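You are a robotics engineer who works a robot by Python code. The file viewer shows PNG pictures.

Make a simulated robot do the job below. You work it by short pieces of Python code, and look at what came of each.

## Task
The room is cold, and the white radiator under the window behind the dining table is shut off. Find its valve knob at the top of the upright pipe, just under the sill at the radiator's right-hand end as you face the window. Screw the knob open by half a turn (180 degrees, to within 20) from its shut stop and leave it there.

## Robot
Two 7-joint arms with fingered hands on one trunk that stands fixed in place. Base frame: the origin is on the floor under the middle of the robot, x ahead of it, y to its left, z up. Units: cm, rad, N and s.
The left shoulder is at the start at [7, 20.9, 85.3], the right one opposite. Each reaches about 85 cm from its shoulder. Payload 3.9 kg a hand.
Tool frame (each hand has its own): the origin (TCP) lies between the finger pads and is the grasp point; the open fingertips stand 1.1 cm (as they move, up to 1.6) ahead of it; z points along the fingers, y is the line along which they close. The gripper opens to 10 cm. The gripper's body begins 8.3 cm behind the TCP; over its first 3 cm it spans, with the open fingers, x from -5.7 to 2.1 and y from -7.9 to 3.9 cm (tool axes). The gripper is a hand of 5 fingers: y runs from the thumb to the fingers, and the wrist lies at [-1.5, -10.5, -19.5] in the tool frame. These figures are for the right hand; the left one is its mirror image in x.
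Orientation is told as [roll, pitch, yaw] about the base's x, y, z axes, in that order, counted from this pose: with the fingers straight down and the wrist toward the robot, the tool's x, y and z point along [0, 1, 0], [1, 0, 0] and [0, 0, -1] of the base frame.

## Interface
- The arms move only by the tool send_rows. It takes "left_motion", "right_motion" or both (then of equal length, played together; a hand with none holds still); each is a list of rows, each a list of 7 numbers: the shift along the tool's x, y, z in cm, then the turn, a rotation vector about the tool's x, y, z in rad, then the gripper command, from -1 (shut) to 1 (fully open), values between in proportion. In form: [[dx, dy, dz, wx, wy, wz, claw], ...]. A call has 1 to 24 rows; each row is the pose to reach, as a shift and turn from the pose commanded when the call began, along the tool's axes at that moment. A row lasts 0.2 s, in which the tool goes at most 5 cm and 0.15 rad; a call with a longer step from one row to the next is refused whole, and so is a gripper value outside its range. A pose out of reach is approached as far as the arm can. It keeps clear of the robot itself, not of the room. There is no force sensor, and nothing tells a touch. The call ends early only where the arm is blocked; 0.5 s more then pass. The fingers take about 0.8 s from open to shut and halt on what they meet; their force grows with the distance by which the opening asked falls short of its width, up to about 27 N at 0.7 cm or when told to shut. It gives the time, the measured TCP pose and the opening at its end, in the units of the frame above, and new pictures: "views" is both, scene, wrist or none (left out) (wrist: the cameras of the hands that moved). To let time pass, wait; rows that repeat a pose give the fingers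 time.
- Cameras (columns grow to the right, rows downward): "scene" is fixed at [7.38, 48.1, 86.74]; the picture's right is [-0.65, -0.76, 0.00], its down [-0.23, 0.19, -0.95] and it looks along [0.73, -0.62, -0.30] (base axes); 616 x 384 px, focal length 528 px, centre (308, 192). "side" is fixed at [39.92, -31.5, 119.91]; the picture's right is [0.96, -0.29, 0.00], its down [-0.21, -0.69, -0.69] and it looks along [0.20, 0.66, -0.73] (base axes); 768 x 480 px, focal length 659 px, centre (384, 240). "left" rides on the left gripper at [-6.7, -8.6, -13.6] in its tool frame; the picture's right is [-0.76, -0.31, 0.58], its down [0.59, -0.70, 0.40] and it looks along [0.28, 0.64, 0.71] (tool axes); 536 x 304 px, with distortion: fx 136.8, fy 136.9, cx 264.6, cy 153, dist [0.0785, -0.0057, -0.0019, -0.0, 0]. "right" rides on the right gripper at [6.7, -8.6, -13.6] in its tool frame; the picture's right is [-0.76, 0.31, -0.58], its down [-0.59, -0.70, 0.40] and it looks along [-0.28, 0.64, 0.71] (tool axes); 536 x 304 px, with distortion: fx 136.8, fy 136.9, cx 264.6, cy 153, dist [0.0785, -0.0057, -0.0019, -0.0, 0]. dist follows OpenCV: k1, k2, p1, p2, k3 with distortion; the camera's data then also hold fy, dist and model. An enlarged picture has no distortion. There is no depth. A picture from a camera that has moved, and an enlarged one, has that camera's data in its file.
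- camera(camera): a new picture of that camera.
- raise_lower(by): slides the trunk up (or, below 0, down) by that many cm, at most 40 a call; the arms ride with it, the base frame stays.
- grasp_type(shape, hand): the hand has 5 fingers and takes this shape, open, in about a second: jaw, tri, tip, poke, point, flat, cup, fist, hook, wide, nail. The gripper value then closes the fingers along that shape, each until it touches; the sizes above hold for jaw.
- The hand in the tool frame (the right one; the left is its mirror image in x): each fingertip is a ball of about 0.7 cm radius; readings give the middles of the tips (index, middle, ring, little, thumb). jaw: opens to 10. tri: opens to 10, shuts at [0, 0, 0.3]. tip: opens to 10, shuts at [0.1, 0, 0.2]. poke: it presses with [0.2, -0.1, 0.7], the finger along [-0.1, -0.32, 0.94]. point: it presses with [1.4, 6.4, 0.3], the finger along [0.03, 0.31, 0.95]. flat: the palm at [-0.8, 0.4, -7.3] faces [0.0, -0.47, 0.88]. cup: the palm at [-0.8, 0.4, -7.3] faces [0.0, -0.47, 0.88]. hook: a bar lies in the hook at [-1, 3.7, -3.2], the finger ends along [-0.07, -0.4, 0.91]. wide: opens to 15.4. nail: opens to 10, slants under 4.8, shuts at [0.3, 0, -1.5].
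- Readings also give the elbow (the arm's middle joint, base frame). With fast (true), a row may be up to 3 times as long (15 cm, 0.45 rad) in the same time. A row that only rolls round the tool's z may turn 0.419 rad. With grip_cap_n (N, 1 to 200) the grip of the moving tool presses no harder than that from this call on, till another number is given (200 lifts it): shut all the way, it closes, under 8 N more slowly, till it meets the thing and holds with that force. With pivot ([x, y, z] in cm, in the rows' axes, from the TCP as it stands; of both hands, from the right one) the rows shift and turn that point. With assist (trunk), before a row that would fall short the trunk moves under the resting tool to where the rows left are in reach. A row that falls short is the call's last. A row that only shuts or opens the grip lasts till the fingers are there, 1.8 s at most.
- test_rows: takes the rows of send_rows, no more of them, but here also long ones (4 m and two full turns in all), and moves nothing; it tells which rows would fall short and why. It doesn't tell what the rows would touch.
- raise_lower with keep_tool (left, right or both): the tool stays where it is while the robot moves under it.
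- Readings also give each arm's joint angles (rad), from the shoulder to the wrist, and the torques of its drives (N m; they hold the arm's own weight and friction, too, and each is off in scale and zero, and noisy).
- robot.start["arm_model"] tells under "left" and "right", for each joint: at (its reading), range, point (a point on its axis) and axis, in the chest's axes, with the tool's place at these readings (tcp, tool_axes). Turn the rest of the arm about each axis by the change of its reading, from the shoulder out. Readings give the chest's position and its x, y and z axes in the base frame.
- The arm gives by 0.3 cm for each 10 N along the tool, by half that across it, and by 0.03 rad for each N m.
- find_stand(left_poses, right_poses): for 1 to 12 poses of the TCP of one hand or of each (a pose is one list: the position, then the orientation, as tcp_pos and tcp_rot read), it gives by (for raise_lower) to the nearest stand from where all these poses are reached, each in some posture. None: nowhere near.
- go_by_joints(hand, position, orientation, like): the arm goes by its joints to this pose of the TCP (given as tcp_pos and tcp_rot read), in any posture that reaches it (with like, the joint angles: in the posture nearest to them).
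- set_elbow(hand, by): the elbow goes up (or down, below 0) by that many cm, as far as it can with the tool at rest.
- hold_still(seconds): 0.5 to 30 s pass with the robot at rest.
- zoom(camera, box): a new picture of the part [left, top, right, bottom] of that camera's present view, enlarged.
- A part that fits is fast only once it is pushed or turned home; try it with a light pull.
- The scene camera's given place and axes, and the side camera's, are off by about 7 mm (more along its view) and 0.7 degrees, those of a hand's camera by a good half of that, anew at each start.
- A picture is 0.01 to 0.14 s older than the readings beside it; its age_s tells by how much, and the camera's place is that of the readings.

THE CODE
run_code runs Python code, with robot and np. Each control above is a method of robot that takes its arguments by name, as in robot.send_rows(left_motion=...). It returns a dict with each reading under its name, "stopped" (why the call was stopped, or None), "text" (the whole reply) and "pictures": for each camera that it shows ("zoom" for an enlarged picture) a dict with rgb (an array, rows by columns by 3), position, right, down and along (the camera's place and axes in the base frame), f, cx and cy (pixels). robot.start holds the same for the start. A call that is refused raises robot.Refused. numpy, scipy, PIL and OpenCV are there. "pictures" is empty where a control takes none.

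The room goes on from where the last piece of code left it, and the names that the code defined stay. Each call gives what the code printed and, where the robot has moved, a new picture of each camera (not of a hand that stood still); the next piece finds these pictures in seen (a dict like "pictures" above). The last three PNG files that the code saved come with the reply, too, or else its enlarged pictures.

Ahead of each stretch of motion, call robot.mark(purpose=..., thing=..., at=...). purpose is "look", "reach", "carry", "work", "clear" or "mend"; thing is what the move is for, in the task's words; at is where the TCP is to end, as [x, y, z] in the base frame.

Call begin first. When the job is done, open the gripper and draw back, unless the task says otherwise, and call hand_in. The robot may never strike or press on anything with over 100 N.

Request:
begin()

```text
The code runs in /workdir/runs/start0.
t: 0.0
left_tcp_pos: [53.42, 27.01, 74.18]
left_tcp_rot: [0.0, 0.001, 0.14]
left_gripper_width: 9.96
left_shape: jaw
left_fingertips: [[-0.62, 5.49, 0.03], [1.04, 5.69, 0.4], [2.8, 5.73, -0.06], [4.31, 5.45, -2.08], [0.03, -5.76, 0.25]]
left_joint angles: [2.951, 0.075, -0.148, 2.068, -0.038, -0.265, 0.127]
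left_joint torques: [10.34, -2.59, -0.83, -7.21, 0.29, 0.84, 0.12]
left_elbow: [15.51, 23.38, 112.87]
right_tcp_pos: [57.53, -16.57, 64.04]
right_tcp_rot: [0.0, -0.001, 0.14]
right_gripper_width: 9.98
right_shape: jaw
right_fingertips: [[0.64, 5.44, 0.02], [-1.1, 5.7, 0.37], [-2.8, 5.7, 0.04], [-4.28, 5.3, -2.11], [0.05, -5.78, 0.39]]
right_joint angles: [2.592, 0.058, 0.07, 1.941, -0.182, -0.016, 0.052]
right_joint torques: [12.66, -0.45, 2.24, -6.49, 0.08, 0.69, 0.2]
right_elbow: [24.6, -22.38, 108.06]
trunk travel left (down, up): [-49.5, 34.5]
chest position: [0.04, 0.05, 85.31]
chest axes: [[1.0, 0.0, 0.0], [0.0, 1.0, 0.0], [0.0, 0.0, 1.0]]
at 0 s; pictures: scene, right, left, side
```

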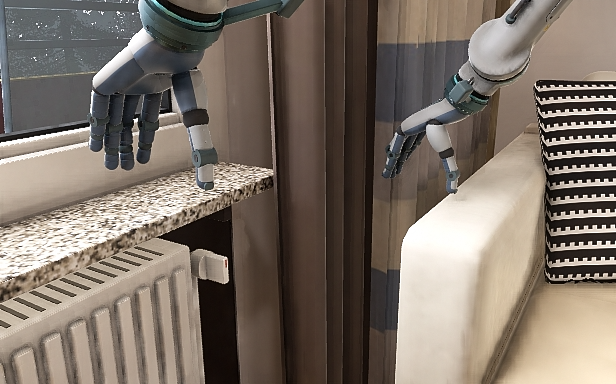

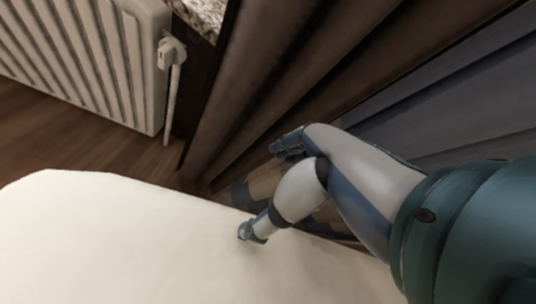

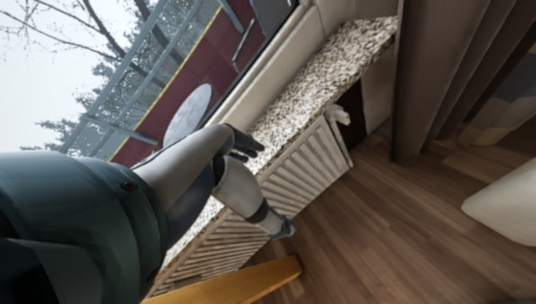

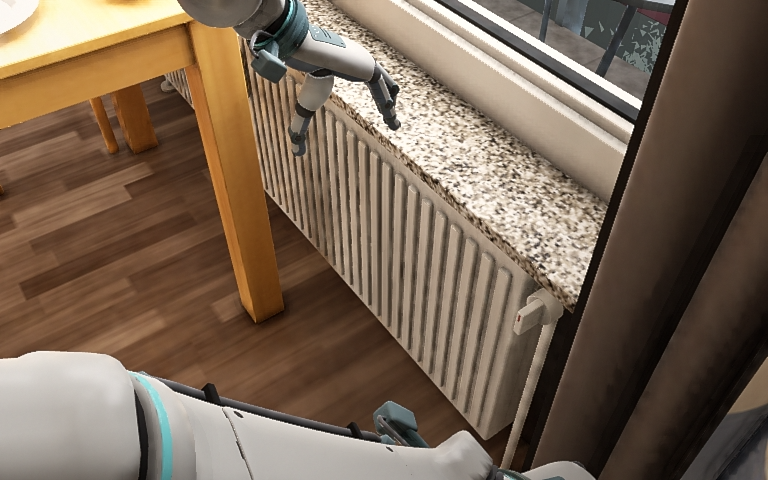

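```python
from PIL import Image
import json
z1=robot.zoom(camera='scene',box=[160,220,260,310])
z2=robot.zoom(camera='side',box=[490,270,590,360])
z3=robot.zoom(camera='right',box=[140,20,210,90])
for i,z in enumerate((z1,z2,z3)):
    p=z['pictures']['zoom']
    print({k:(v if k!='rgb' else v.shape) for k,v in p.items()})
    Image.fromarray(p['rgb']).save(f'z{i}.png')
print(robot.start.keys())
print(robot.start['arm_model'])
for c,p in robot.start['pictures'].items(): print(c,{k:(v if k!='rgb' else v.shape) for k,v in p.items()})
```

```text
{'position': array([ 7.38, 48.1 , 86.74]), 'right': array([-0.6477, -0.7619,  0.    ]), 'down': array([-0.2264,  0.1925, -0.9548]), 'along': array([ 0.7274, -0.6185, -0.2972]), 'f': 2250.7, 'cx': 726.1, 'cy': -119.5, 'age_s': 0.086, 'rgb': (384, 616, 3)}
{'position': array([ 39.92, -31.5 , 119.91]), 'right': array([ 0.9556, -0.2945,  0.    ]), 'down': array([-0.2136, -0.6929, -0.6886]), 'along': array([ 0.2028,  0.6581, -0.7251]), 'f': 3516.8, 'cx': -448.0, 'cy': -160.0, 'age_s': 0.096, 'rgb': (480, 768, 3)}
{'position': array([ 48.03, -11.14,  77.6 ]), 'right': array([ 0.4084, -0.7074,  0.5769]), 'down': array([-0.6139, -0.6806, -0.3998]), 'along': array([ 0.6755, -0.1909, -0.7123]), 'f': 645.9, 'cx': 663.6, 'cy': 583.5, 'age_s': 0.075, 'rgb': (306, 536, 3)}
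dict_keys(['stopped', 'text', 't', 'left_tcp_pos', 'left_tcp_rot', 'left_gripper_width', 'left_shape', 'left_fingertips', 'left_joint angles', 'left_joint torques', 'left_elbow', 'right_tcp_pos', 'right_tcp_rot', 'right_gripper_width', 'right_shape', 'right_fingertips', 'right_joint angles', 'right_joint torques', 'right_elbow', 'trunk travel left (down, up)', 'chest position', 'chest axes', 'pictures', 'arm_model'])
{'left': {'at': [2.95135, 0.07522, -0.14783, 2.06752, -0.03892, -0.26599, 0.12671], 'range': [[-1.15192, 2.96706], [-0.40143, 2.56563], [-2.56563, 2.56563], [0.03491, 2.51327], [-2.86234, 2.86234], [-2.86234, 2.86234], [-3.00197, 3.00197]], 'point': [[7.0, 13.95, 0.0], [7.0, 20.87, 0.0], [8.63, 21.52, 8.46], [15.31, 23.47, 27.63], [25.39, 24.88, 23.0], [42.85, 27.02, 8.32], [46.13, 27.48, 3.93]], 'axis': [[0.0, -1.0, 0.0], [-0.982, 0.0, 0.1891], [-0.1885, -0.0752, -0.9792], [-0.1586, 0.9863, -0.0452], [-0.7623, -0.0933, 0.6405], [-0.2651, -0.9046, 0.3336], [-0.5959, -0.0837, 0.7987]], 'slides': [False, False, False, False, False, False, False], 'tcp': [53.47, 27.0, -11.17], 'tool_axes': [[-0.1391, 0.9903, 0.0], [0.9903, 0.1391, -0.0001], [-0.0001, 0.0, -1.0]]}, 'right': {'at': [2.59164, 0.0569, 0.07034, 1.94011, -0.18221, -0.01588, 0.05166], 'range': [[-1.15192, 2.96706], [-0.40143, 2.56563], [-2.56563, 2.56563], [0.03491, 2.51327], [-2.86234, 2.86234], [-2.86234, 2.86234], [-3.00197, 3.00197]], 'point': [[7.0, -13.95, 0.0], [7.0, -20.87, 0.0], [11.51, -21.37, 7.36], [24.57, -22.31, 22.99], [33.46, -21.46, 16.27], [47.36, -19.49, -1.84], [50.64, -19.03, -6.23]], 'axis': [[0.0, -1.0, 0.0], [0.8525, 0.0, -0.5227], [0.5218, -0.0569, 0.8512], [-0.0302, 0.9959, 0.0851], [0.6066, 0.086, -0.7903], [0.4538, -0.8095, -0.3726], [0.596, 0.0838, -0.7986]], 'slides': [False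, False, False, False, False, False, False], 'tcp': [57.57, -16.54, -21.33], 'tool_axes': [[-0.1391, 0.9903, 0.0001], [0.9903, 0.1391, 0.0], [0.0, 0.0001, -1.0]]}}
scene {'position': array([ 7.38, 48.1 , 86.74]), 'right': array([-0.6477, -0.7619,  0.    ]), 'down': array([-0.2264,  0.1925, -0.9548]), 'along': array([ 0.7274, -0.6185, -0.2972]), 'f': 527.5, 'cx': 308.0, 'cy': 192.0, 'age_s': 0.086, 'rgb': (384, 616, 3)}
right {'position': array([ 48.03, -11.14,  77.6 ]), 'right': array([ 0.4084, -0.7074,  0.5769]), 'down': array([-0.6139, -0.6806, -0.3998]), 'along': array([ 0.6755, -0.1909, -0.7123]), 'f': 136.8, 'cx': 264.6, 'cy': 153.0, 'fy': 136.9, 'dist': array([ 0.0785, -0.0057, -0.0019, -0.    ,  0.    ]), 'model': 'radial', 'age_s': 0.075, 'rgb': (304, 536, 3)}
left {'position': array([46.06, 19.14, 87.91]), 'right': array([-0.1978, -0.7925, -0.5768]), 'down': array([-0.7776,  0.4852, -0.4   ]), 'along': array([ 0.5969,  0.3694, -0.7122]), 'f': 136.8, 'cx': 264.6, 'cy': 153.0, 'fy': 136.9, 'dist': array([ 0.0785, -0.0057, -0.0019, -0.    ,  0.    ]), 'model': 'radial', 'age_s': 0.08, 'rgb': (304, 536, 3)}
side {'position': array([ 39.92, -31.5 , 119.91]), 'right': array([ 0.9556, -0.2945,  0.    ]), 'down': array([-0.2136, -0.6929, -0.6886]), 'along': array([ 0.2028,  0.6581, -0.7251]), 'f': 659.4, 'cx': 384.0, 'cy': 240.0, 'age_s': 0.096, 'rgb': (480, 768, 3)}
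at 0 s; pictures: z0.png, z1.png, z2.png
```

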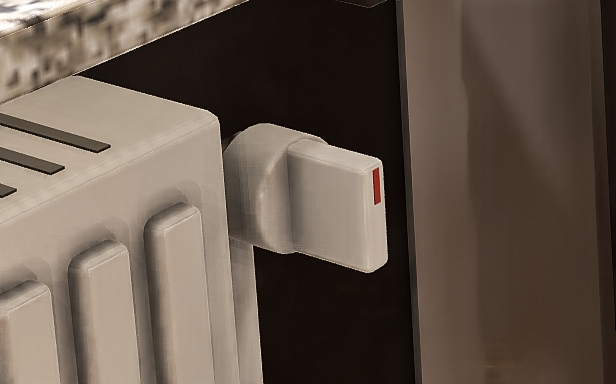

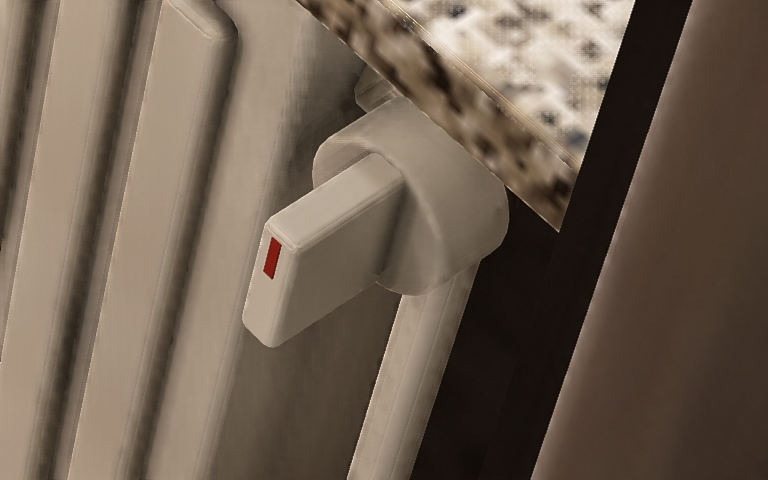

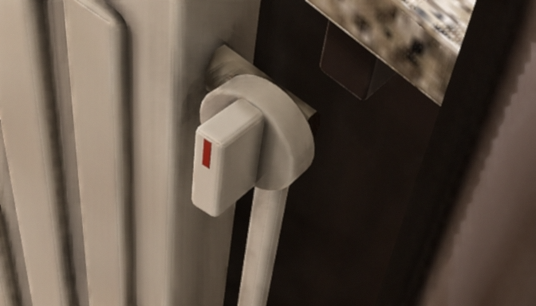

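```python
import cv2
Z=[z['pictures']['zoom'] for z in (z1,z2,z3)]
def ray(p,u,v):
    if 'dist' in p:
        K=np.array([[p['f'],0,p['cx']],[0,p['fy'],p['cy']],[0,0,1]])
        x,y=cv2.undistortPoints(np.array([[[u,v]]],float),K,np.array(p['dist']))[0,0]
    else:
        x=(u-p['cx'])/p['f'];y=(v-p['cy'])/p['f']
    d=p['along']+x*p['right']+y*p['down']
    return np.array(p['position']),d/np.linalg.norm(d)
def tri(obs):
    A=np.zeros((3,3));b=np.zeros(3);R=[]
    for p,u,v in obs:
        o,d=ray(p,u,v);M=np.eye(3)-np.outer(d,d);A+=M;b+=M@o;R.append((o,M))
    X=np.linalg.solve(A,b)
    return X,[round(float(np.linalg.norm(M@(X-o))),2) for o,M in R]
def proj(p,X):
    X=np.atleast_2d(X)-p['position']
    x=X@p['right']/(X@p['along']);y=X@p['down']/(X@p['along'])
    if 'dist' in p:
        k1,k2,p1,p2,k3=p['dist'];r2=x*x+y*y;s=1+k1*r2+k2*r2*r2
        x,y=x*s+2*p1*x*y+p2*(r2+2*x*x),y*s+p1*(r2+2*y*y)+2*p2*x*y
    return np.stack([p['cx']+p['f']*x,p['cy']+p.get('fy',p['f'])*y],1)
def red(p):
    a=p['rgb'].astype(int);m=(a[...,0]>90)&(a[...,0]>2*a[...,1])&(a[...,0]>2*a[...,2])
    n,l,s,c=cv2.connectedComponentsWithStats(m.astype(np.uint8))
    i=1+np.argmax(s[1:,4]);return c[i],s[i]
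for p in Z: print(red(p))
print(tri([(p,*red(p)[0]) for p in Z]))
print(tri([(p,*red(p)[0]) for p in Z[:2]]))
z4=robot.zoom(camera='left',box=[310,90,370,140]);Z.append(z4['pictures']['zoom'])
for i,p in enumerate(Z): Image.fromarray(p['rgb']).resize((p['rgb'].shape[1]*2,p['rgb'].shape[0]*2),Image.LANCZOS).save(f'z{i}.png')
```

```text
(array([376.51098901, 185.35714286]), array([373, 168,   7,  36, 182], dtype=int32))
(array([271.47875354, 257.28895184]), array([264, 238,  17,  40, 353], dtype=int32))
(array([206.31481481, 152.95061728]), array([203, 140,   8,  27, 162], dtype=int32))
(array([70.59892406, 10.75469217, 53.22118344]), [0.3, 0.32, 0.17])
(array([70.46863601, 10.83911747, 53.26214984]), [0.29, 0.29])
at 0 s; pictures: z1.png, z2.png, z3.png
```

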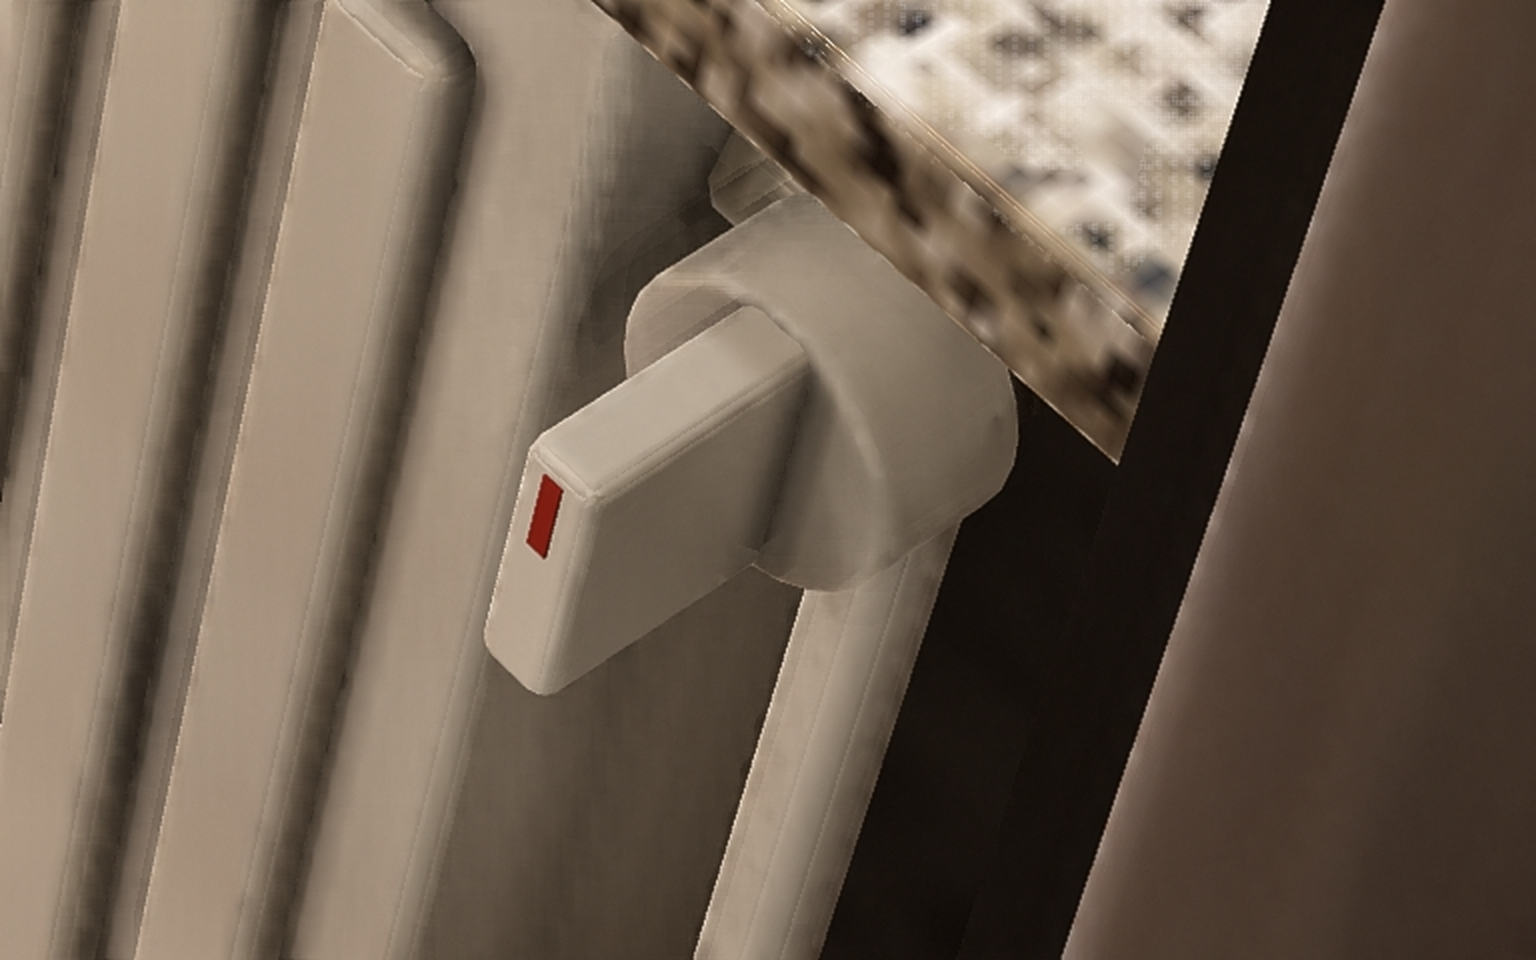

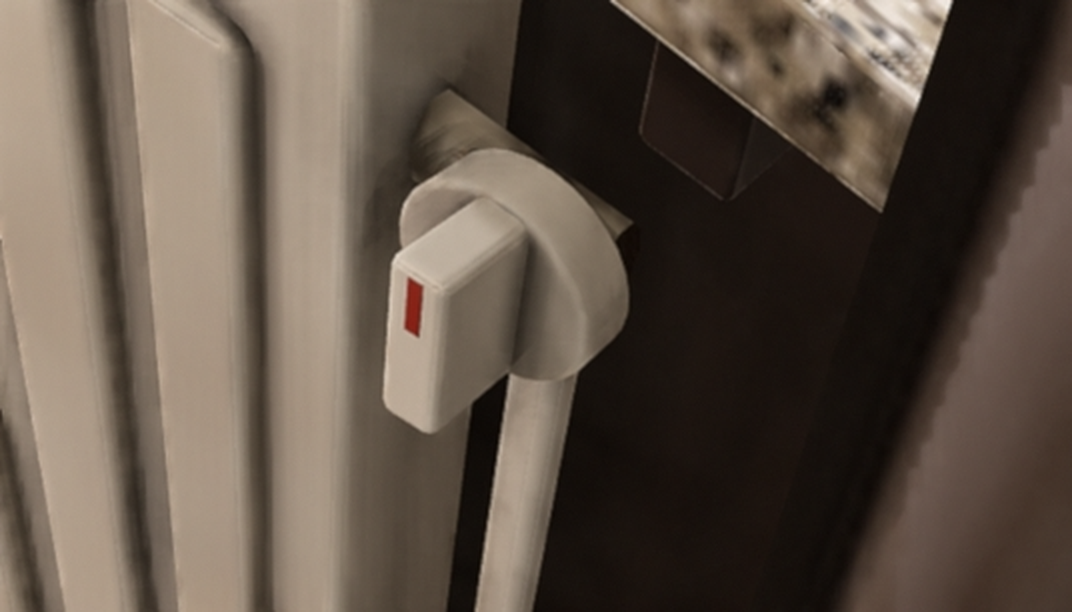

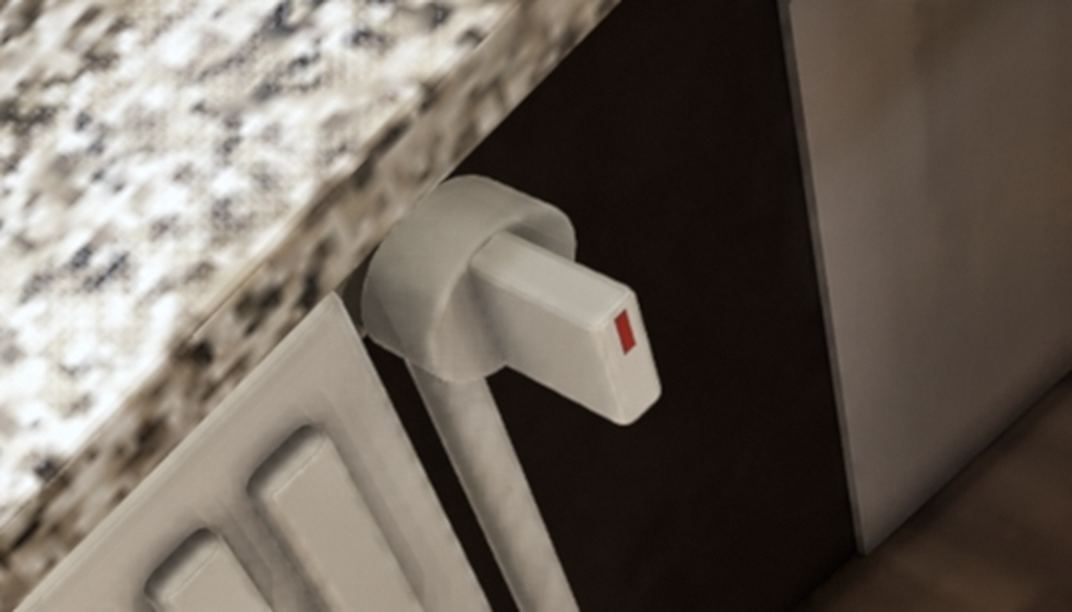

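View /workdir/runs/start0/z0.png

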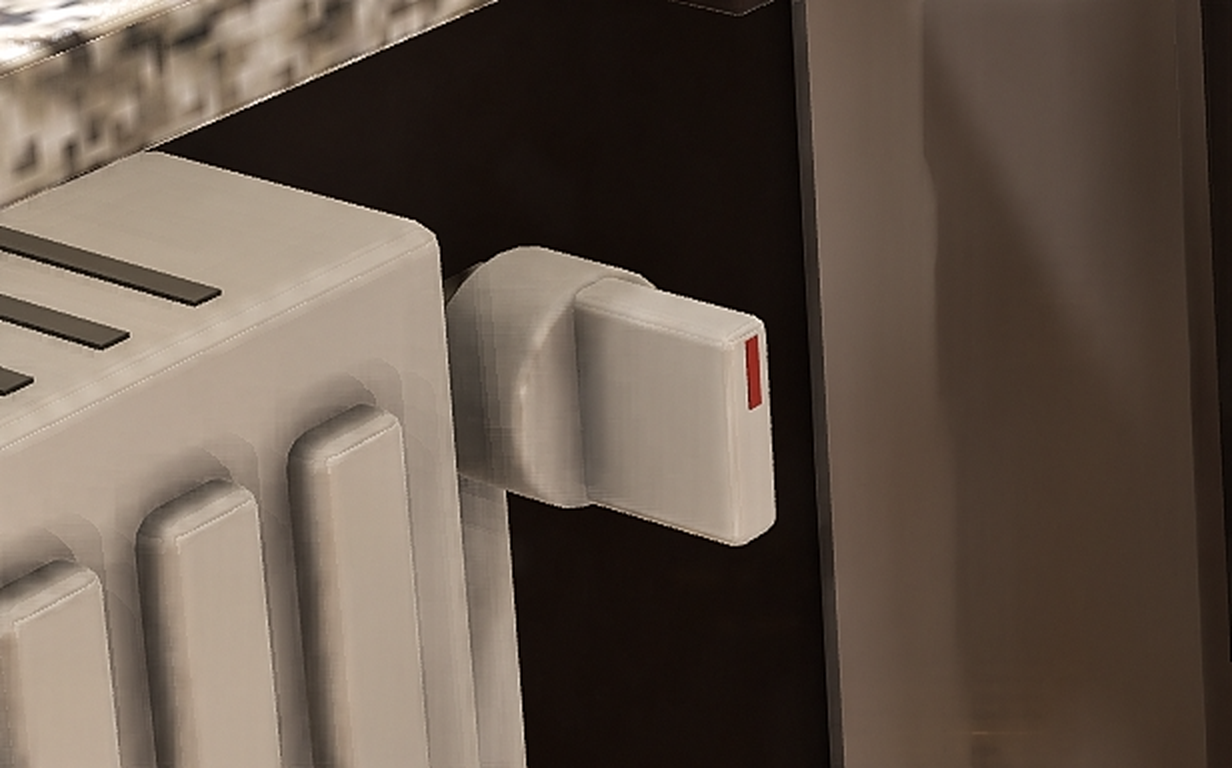

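```python
F={'FTL':[(726,346),(537,445),(393,258),(593,328)],
'FTR':[(764,320),(593,497),(440,288),(634,290)],
'FBL':[(736,545),(485,640),(385,405),(621,426)],
'FBR':[(775,522),(545,695),(433,433),(661,391)],
'BTL':[(577,296),(745,305),(480,198),(470,265)],
'BTR':[(612,277),(808,355),(528,229),(505,232)],
'BBL':[(588,503),None,None,(503,365)],
'BBR':[None,(755,562),(513,370),None],
'radcorner':[(432,235),None,None,(338,293)]}
P={}
for k,v in F.items():
    P[k],e=tri([(Z[i],(q[0]-.5)/2,(q[1]-.5)/2) for i,q in enumerate(v) if q]);print(k,P[k].round(2),e)
print(tri([(p,*red(p)[0]) for p in Z]))
S=robot.start['pictures']
for c in S:
    Image.fromarray(S[c]['rgb']).resize((S[c]['rgb'].shape[1]*2,S[c]['rgb'].shape[0]*2),Image.LANCZOS).save(f's_{c}.png')
```

```text
FTL [70.78 11.46 53.79] [0.49, 0.21, 0.14, 0.37]
FTR [71.02 10.49 53.92] [0.46, 0.22, 0.14, 0.34]
FBL [70.78 11.47 49.93] [0.48, 0.22, 0.19, 0.4]
FBR [71.08 10.45 49.97] [0.49, 0.25, 0.2, 0.35]
BTL [73.97 12.53 53.94] [0.45, 0.22, 0.19, 0.35]
BTR [74.33 11.59 53.93] [0.44, 0.26, 0.21, 0.31]
BBL [73.96 12.57 49.87] [0.43, 0.43]
BBR [74.34 11.4  50.22] [0.21, 0.21]
radcorner [73.45 15.35 56.05] [0.3, 0.3]
(array([70.75681719, 10.91674385, 53.13226995]), [0.46, 0.22, 0.18, 0.36])
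at 0 s; pictures: s_right.png, s_left.png, s_side.png
```

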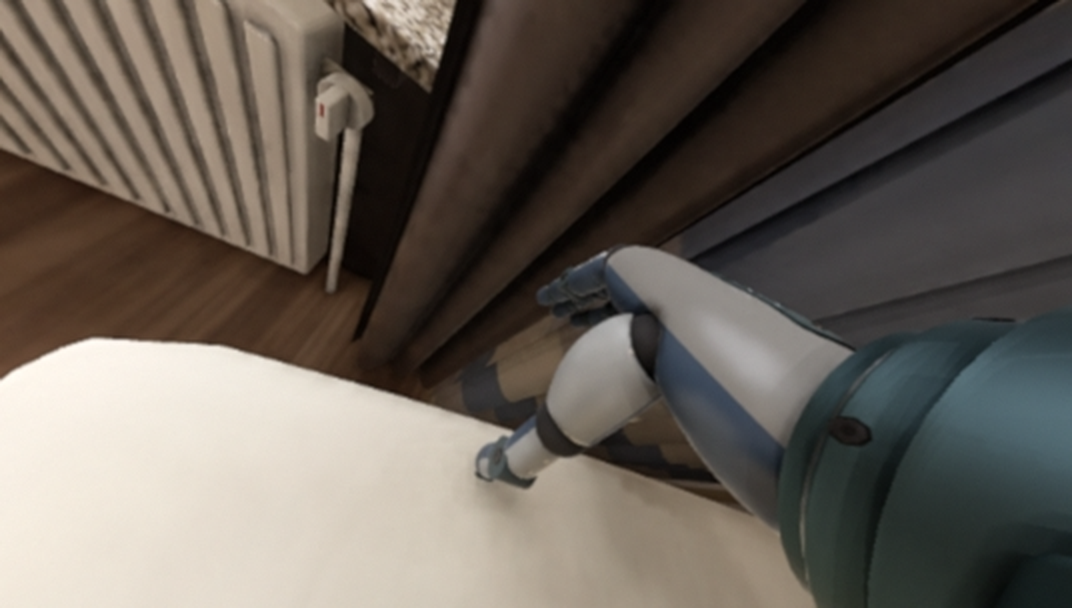

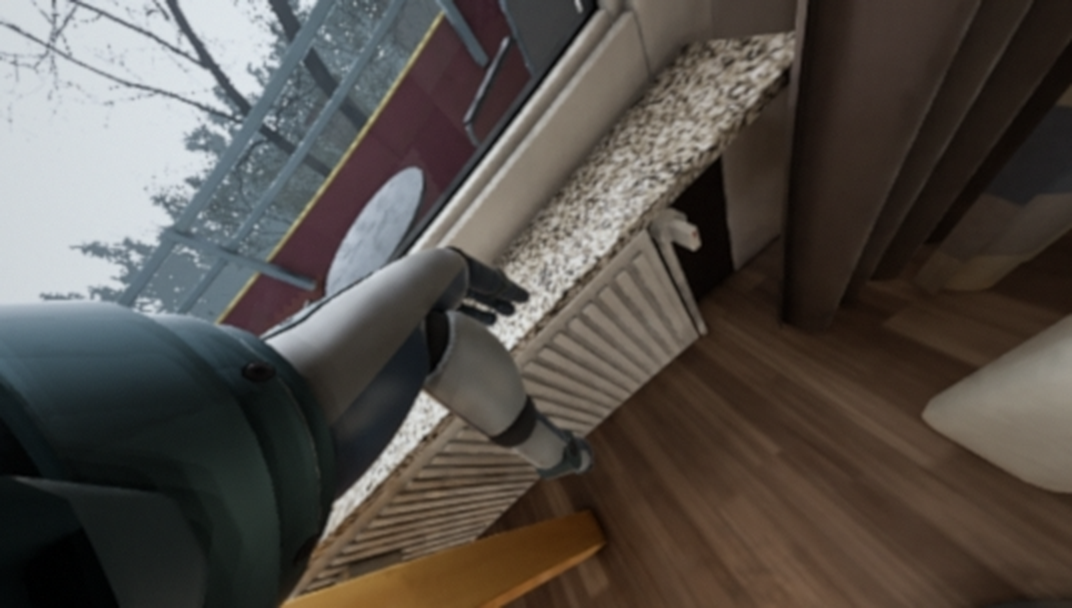

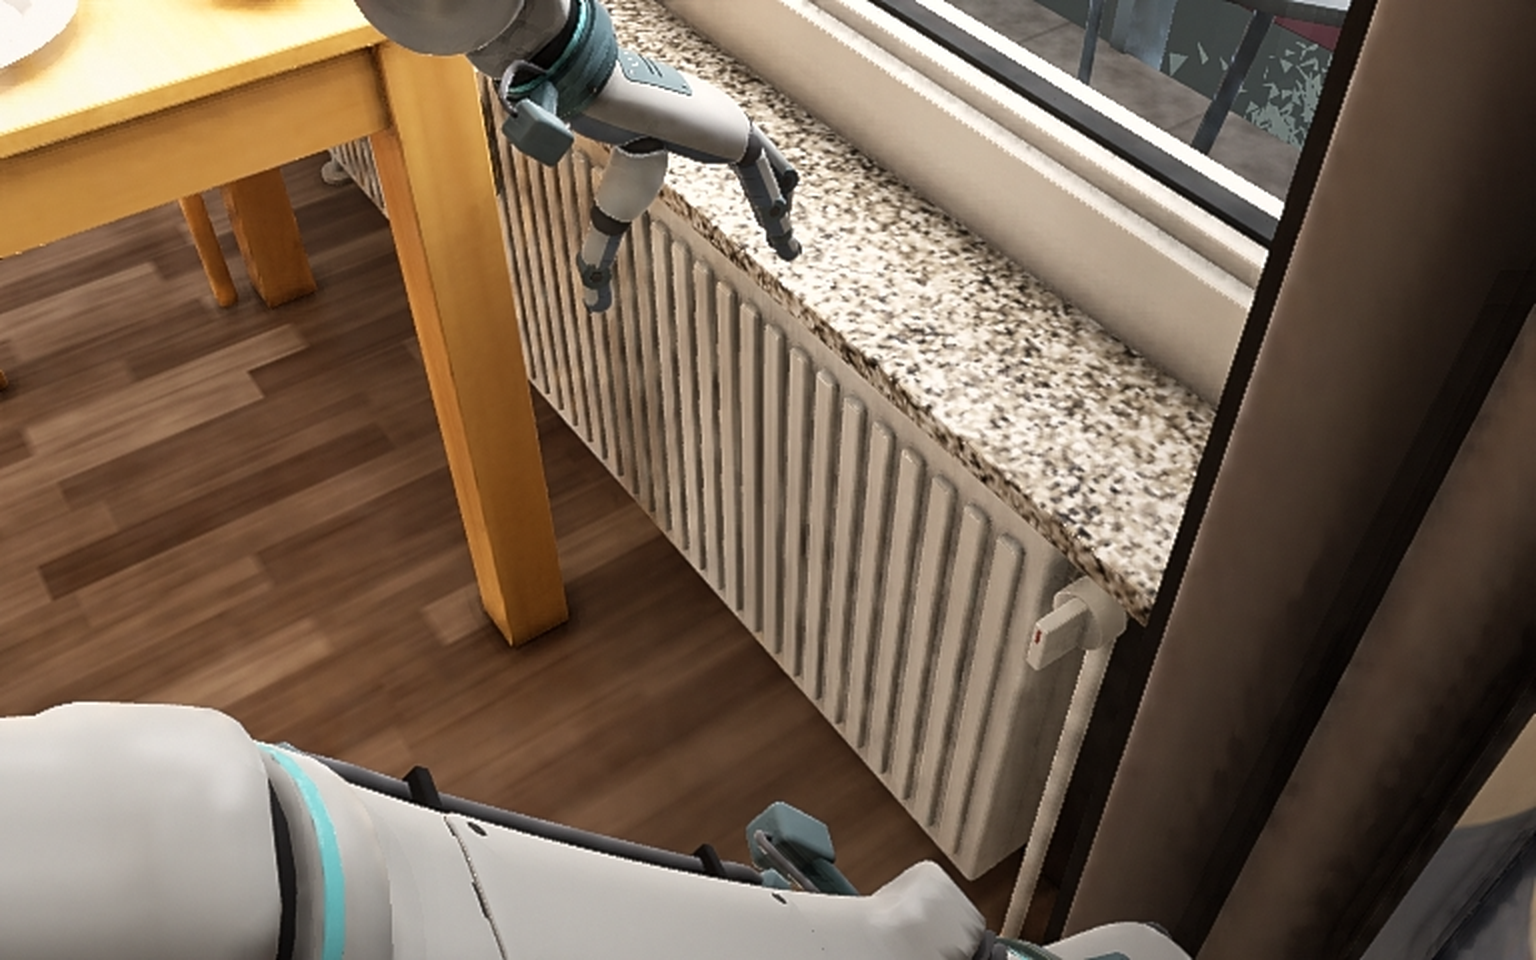

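View /workdir/runs/start0/s_scene.png

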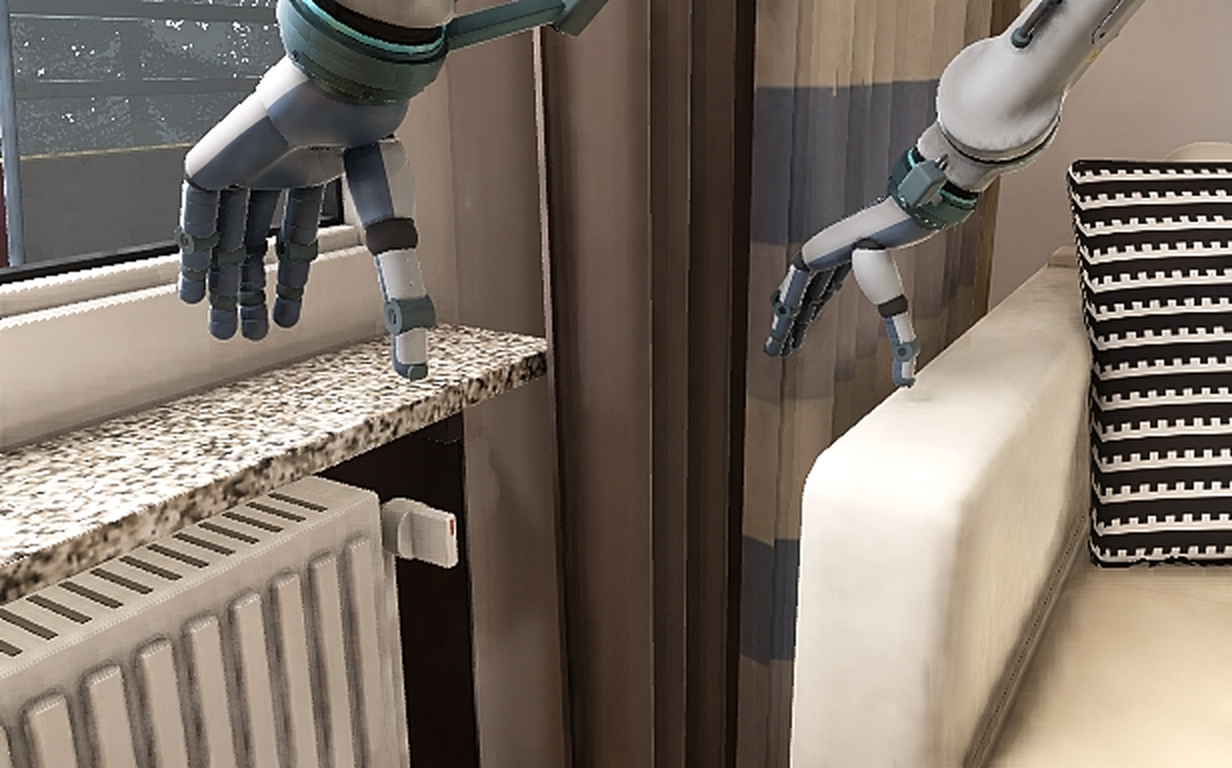

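```python
def onz(p,u,v,z):
    o,d=ray(p,u,v);return o+d*(z-o[2])/d[2]
def h(c,u,v): return (S[c],(u-.5)/2,(v-.5)/2)
print('rad bottom corner',tri([h('side',972,880),h('right',305,272),h('left',698,337)]))
print('pipe bottom',tri([h('right',331,292),h('left',703,333)]))
a,b=onz(*h('side',530,380),8),onz(*h('side',965,875),8);print(a,b,np.degrees(np.arctan2(*(a-b)[1::-1]))-90)
a,b=onz(*h('side',665,205),62),onz(*h('side',1143,624),62);print(a,b,np.degrees(np.arctan2(*(a-b)[1::-1]))-90)
a,b=onz(*h('scene',0,603),62),onz(*h('scene',545,372),62);print(a,b,np.degrees(np.arctan2(*(a-b)[1::-1]))-90)
a,b=onz(*h('right',0,150),8),onz(*h('right',300,271),8);print(a,b,np.degrees(np.arctan2(*(a-b)[1::-1]))-90)
for z in (58,60,62,64): print(z,onz(*h('side',1143,624),z),onz(*h('scene',0,603),z),onz(*h('scene',545,372),z),onz(*h('right',432,92),z))
print('curtain bottom',tri([h('right',358,338),h('left',783,322)]))
print('sofa corner',tri([h('scene',815,465),h('right',95,340)]))
print('sofa corner left',onz(*h('left',925,412),0),tri([h('scene',815,465),h('right',95,340),h('left',925,412)]))
for z in (52,56,60):
    print(z,[onz(*h('right',*q),z).round(1) for q in [(0,378),(95,340),(220,347),(500,428),(770,520)]])
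    print(z,[onz(*h('scene',*q),z).round(1) for q in [(815,465),(960,500),(1050,270)]])
print('table leg',onz(*h('side',515,645),0),onz(*h('side',568,618),0),onz(*h('side',485,607),0))
print('table leg',tri([h('side',568,618),h('left',590,510)]),tri([h('side',515,645),h('left',606,541)]))
```

```text
rad bottom corner (array([73.47124763, 15.4741075 , 10.95397194]), [0.22, 0.14, 0.11])
pipe bottom (array([78.46209523, 13.29137002, -1.51549198]), [0.08, 0.08])
[47.6167938  95.63979833  8.        ] [73.72890829 17.41244487  8.        ] 18.4588936323303
[57.09877616 50.79054543 62.        ] [72.55985531  4.62560184 62.        ] 18.516188371459975
[60.31423209 41.43161583 62.        ] [74.35828125 -1.15245116 62.        ] 18.25234179599289
[62.3056884  50.28379388  8.        ] [74.25760597 17.2160169   8.        ] 19.87172990557913
58 [74.81437821  7.12089466 58.        ] [68.87271747 40.35346156 58.        ] [85.18742939 -9.11566072 58.        ] [79.89045279  6.65804214 58.        ]
60 [73.68711676  5.87324825 60.        ] [64.59347478 40.8925387  60.        ] [79.77285532 -5.13405594 60.        ] [76.63938618  4.84191539 60.        ]
62 [72.55985531  4.62560184 62.        ] [60.31423209 41.43161583 62.        ] [74.35828125 -1.15245116 62.        ] [73.38831957  3.02578864 62.        ]
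64 [71.43259386  3.37795543 64.        ] [56.03498939 41.97069297 64.        ] [68.94370718  2.82915363 64.        ] [70.13725296  1.2096619  64.        ]
curtain bottom (array([71.16325522, -0.55525528,  6.00547848]), [0.06, 0.06])
sofa corner (array([48.26886645, -3.6041034 , 61.13227966]), [0.15, 0.15])
sofa corner left [50.03577631 -7.54837379  0.        ] (array([47.24335956,  2.47997141, 58.62526997]), [5.27, 4.55, 7.44])
52 [array([46. ,  0.8, 52. ]), array([48.6,  0.7, 52. ]), array([51.1, -2.6, 52. ]), array([ 57.8, -22.3,  52. ]), array([ 75.1, -71.5,  52. ])]
52 [array([ 62.6, -22. ,  52. ]), array([ 49.9, -25. ,  52. ]), array([  94.6, -122.8,   52. ])]
56 [array([46.3, -1. , 56. ]), array([48.5, -1.1, 56. ]), array([50.6, -4. , 56. ]), array([ 56.3, -20.5,  56. ]), array([ 70.9, -62.1,  56. ])]
56 [array([ 56.2, -14. ,  56. ]), array([ 45. , -16.6,  56. ]), array([  84.5, -103.2,   56. ])]
60 [array([46.6, -2.9, 60. ]), array([48.4, -3. , 60. ]), array([50.1, -5.3, 60. ]), array([ 54.8, -18.8,  60. ]), array([ 66.6, -52.6,  60. ])]
60 [array([49.9, -5.9, 60. ]), array([40.1, -8.2, 60. ]), array([ 74.5, -83.5,  60. ])]
table leg [38.80680238 61.39494873  0.        ] [45.22379844 63.39202728  0.        ] [ 3.64170234e+01  6.77660578e+01 -1.42108547e-14]
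table leg (array([45.49199387, 60.56923686,  3.45351076]), [0.43, 0.43]) (array([39.25570203, 58.6590272 ,  3.34305234]), [0.43, 0.43])
at 0 s; pictures: none, as the robot has not moved
```

```python
yaw=np.radians(18.4)
A=np.array([np.cos(yaw),np.sin(yaw),0]);L=np.array([-np.sin(yaw),np.cos(yaw),0]);U=np.array([0,0,1.])
K0=np.mean([P[k] for k in('FTL','FTR','FBL','FBR')],0);print(K0)
W=np.stack([A,L,U],1)
def kf(X): return ((np.array(X)-K0)@W).round(1)
for z in (5,20,35,50,58):
    print(z,'left sil',[kf(onz(*h('left',*q),z)) for q in [(925,412),(1000,355),(1070,317),(1000,470),(1070,492)]])
for z in (30,40,50,58):
    print(z,'scene sil',[kf(onz(*h('scene',*q),z)) for q in [(790,766),(797,620),(805,490)]])
for z in (0,3,6):
    print(z,'curtain',[kf(onz(*h('left',*q),z)) for q in [(783,322),(825,328),(860,297),(900,278),(930,290),(985,288)]],[kf(onz(*h('right',*q),z)) for q in [(358,338),(375,365),(420,383)]])
for z in (58,60,62):print(z,[kf(onz(*h('right',*q),z)) for q in [(0,378),(95,340),(220,347),(500,428),(770,520)]],[kf(onz(*h('scene',*q),z)) for q in [(815,465),(900,395),(1050,265),(960,500)]])
za=robot.zoom(camera='left',box=[370,90,536,260]);zb=robot.zoom(camera='right',box=[0,110,260,304]);zc=robot.zoom(camera='scene',box=[250,150,560,384])
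for i,z in enumerate((za,zb,zc)):
    p=z['pictures']['zoom'];Image.fromarray(p['rgb']).resize((p['rgb'].shape[1]*2,p['rgb'].shape[0]*2),Image.LANCZOS).save(f'y{i}.png')
```

```text
[70.91337626 10.96744968 51.90123183]
5 left sil [array([-25.4,  -9.5, -46.9]), array([-24.3, -22.8, -46.9]), array([-24.6, -31.8, -46.9]), array([-33.7,  -7.5, -46.9]), array([-37.7,  -9.6, -46.9])]
20 left sil [array([-24.6,  -4.9, -31.9]), array([-23.7, -15.8, -31.9]), array([-24. , -23.2, -31.9]), array([-31.4,  -3.3, -31.9]), array([-34.7,  -5.1, -31.9])]
35 left sil [array([-23.8,  -0.4, -16.9]), array([-23.1,  -8.9, -16.9]), array([-23.3, -14.7, -16.9]), array([-29.1,   0.9, -16.9]), array([-31.6,  -0.5, -16.9])]
50 left sil [array([-23. ,   4.1,  -1.9]), array([-22.5,  -1.9,  -1.9]), array([-22.7,  -6.1,  -1.9]), array([-26.8,   5. ,  -1.9]), array([-28.6,   4.1,  -1.9])]
58 left sil [array([-22.6,   6.6,   6.1]), array([-22.2,   1.8,   6.1]), array([-22.3,  -1.5,   6.1]), array([-25.6,   7.3,   6.1]), array([-27. ,   6.5,   6.1])]
30 scene sil [array([-22.2, -16.2, -21.9]), array([-13.6, -39. , -21.9]), array([ -1.3, -72.4, -21.9])]
40 scene sil [array([-26.8,  -3.6, -11.9]), array([-19.8, -22.4, -11.9]), array([ -9.7, -49.9, -11.9])]
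50 scene sil [array([-31.5,   9. ,  -1.9]), array([-25.9,  -5.8,  -1.9]), array([-18. , -27.4,  -1.9])]
58 scene sil [array([-35.2,  19.1,   6.1]), array([-30.9,   7.5,   6.1]), array([-24.6,  -9.4,   6.1])]
0 curtain [array([ -2. , -13. , -51.9]), array([ -7.8, -16.2, -51.9]), array([ -6.9, -25.3, -51.9]), array([ -8.2, -31.9, -51.9]), array([-12.5, -31.6, -51.9]), array([-16.6, -35.1, -51.9])] [array([ -1.3, -10.8, -51.9]), array([ -6.1, -17.1, -51.9]), array([ -6.8, -28.8, -51.9])]
3 curtain [array([ -2.7, -12. , -48.9]), array([ -8.2, -15.1, -48.9]), array([ -7.4, -23.9, -48.9]), array([ -8.7, -30.3, -48.9]), array([-12.8, -30. , -48.9]), array([-16.7, -33.3, -48.9])] [array([ -2.4, -10.9, -48.9]), array([ -7. , -17. , -48.9]), array([ -7.6, -28.2, -48.9])]
6 curtain [array([ -3.3, -11. , -45.9]), array([ -8.7, -14. , -45.9]), array([ -7.9, -22.5, -45.9]), array([ -9.1, -28.7, -45.9]), array([-13.1, -28.4, -45.9]), array([-16.9, -31.6, -45.9])] [array([ -3.5, -11. , -45.9]), array([ -7.9, -16.8, -45.9]), array([ -8.5, -27.6, -45.9])]
58 [array([-27.3,  -4.6,   6.1]), array([-25.4,  -5.3,   6.1]), array([-24.4,  -8.3,   6.1]), array([-24.3, -24.2,   6.1]), array([-23.6, -64.2,   6.1])] [array([-23.5, -14.2,   6.1]), array([-23.9, -34. ,   6.1]), array([ -24.1, -105.6,    6.1]), array([-34.3, -13.2,   6.1])]
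60 [array([-27.4,  -5.5,   8.1]), array([-25.8,  -6.1,   8.1]), array([-24.9,  -8.9,   8.1]), array([-24.7, -23.1,   8.1]), array([-24.1, -59. ,   8.1])] [array([-25.3,  -9.4,   8.1]), array([-25.6, -27.8,   8.1]), array([-25.8, -94.4,   8.1]), array([-35.3,  -8.4,   8.1])]
62 [array([-27.5,  -6.4,  10.1]), array([-26.1,  -7. ,  10.1]), array([-25.3,  -9.4,  10.1]), array([-25.2, -22.1,  10.1]), array([-24.7, -53.9,  10.1])] [array([-27. ,  -4.5,  10.1]), array([-27.3, -21.6,  10.1]), array([-27.5, -83.2,  10.1]), array([-36.3,  -3.7,  10.1])]
at 0 s; pictures: y0.png, y1.png, y2.png
```

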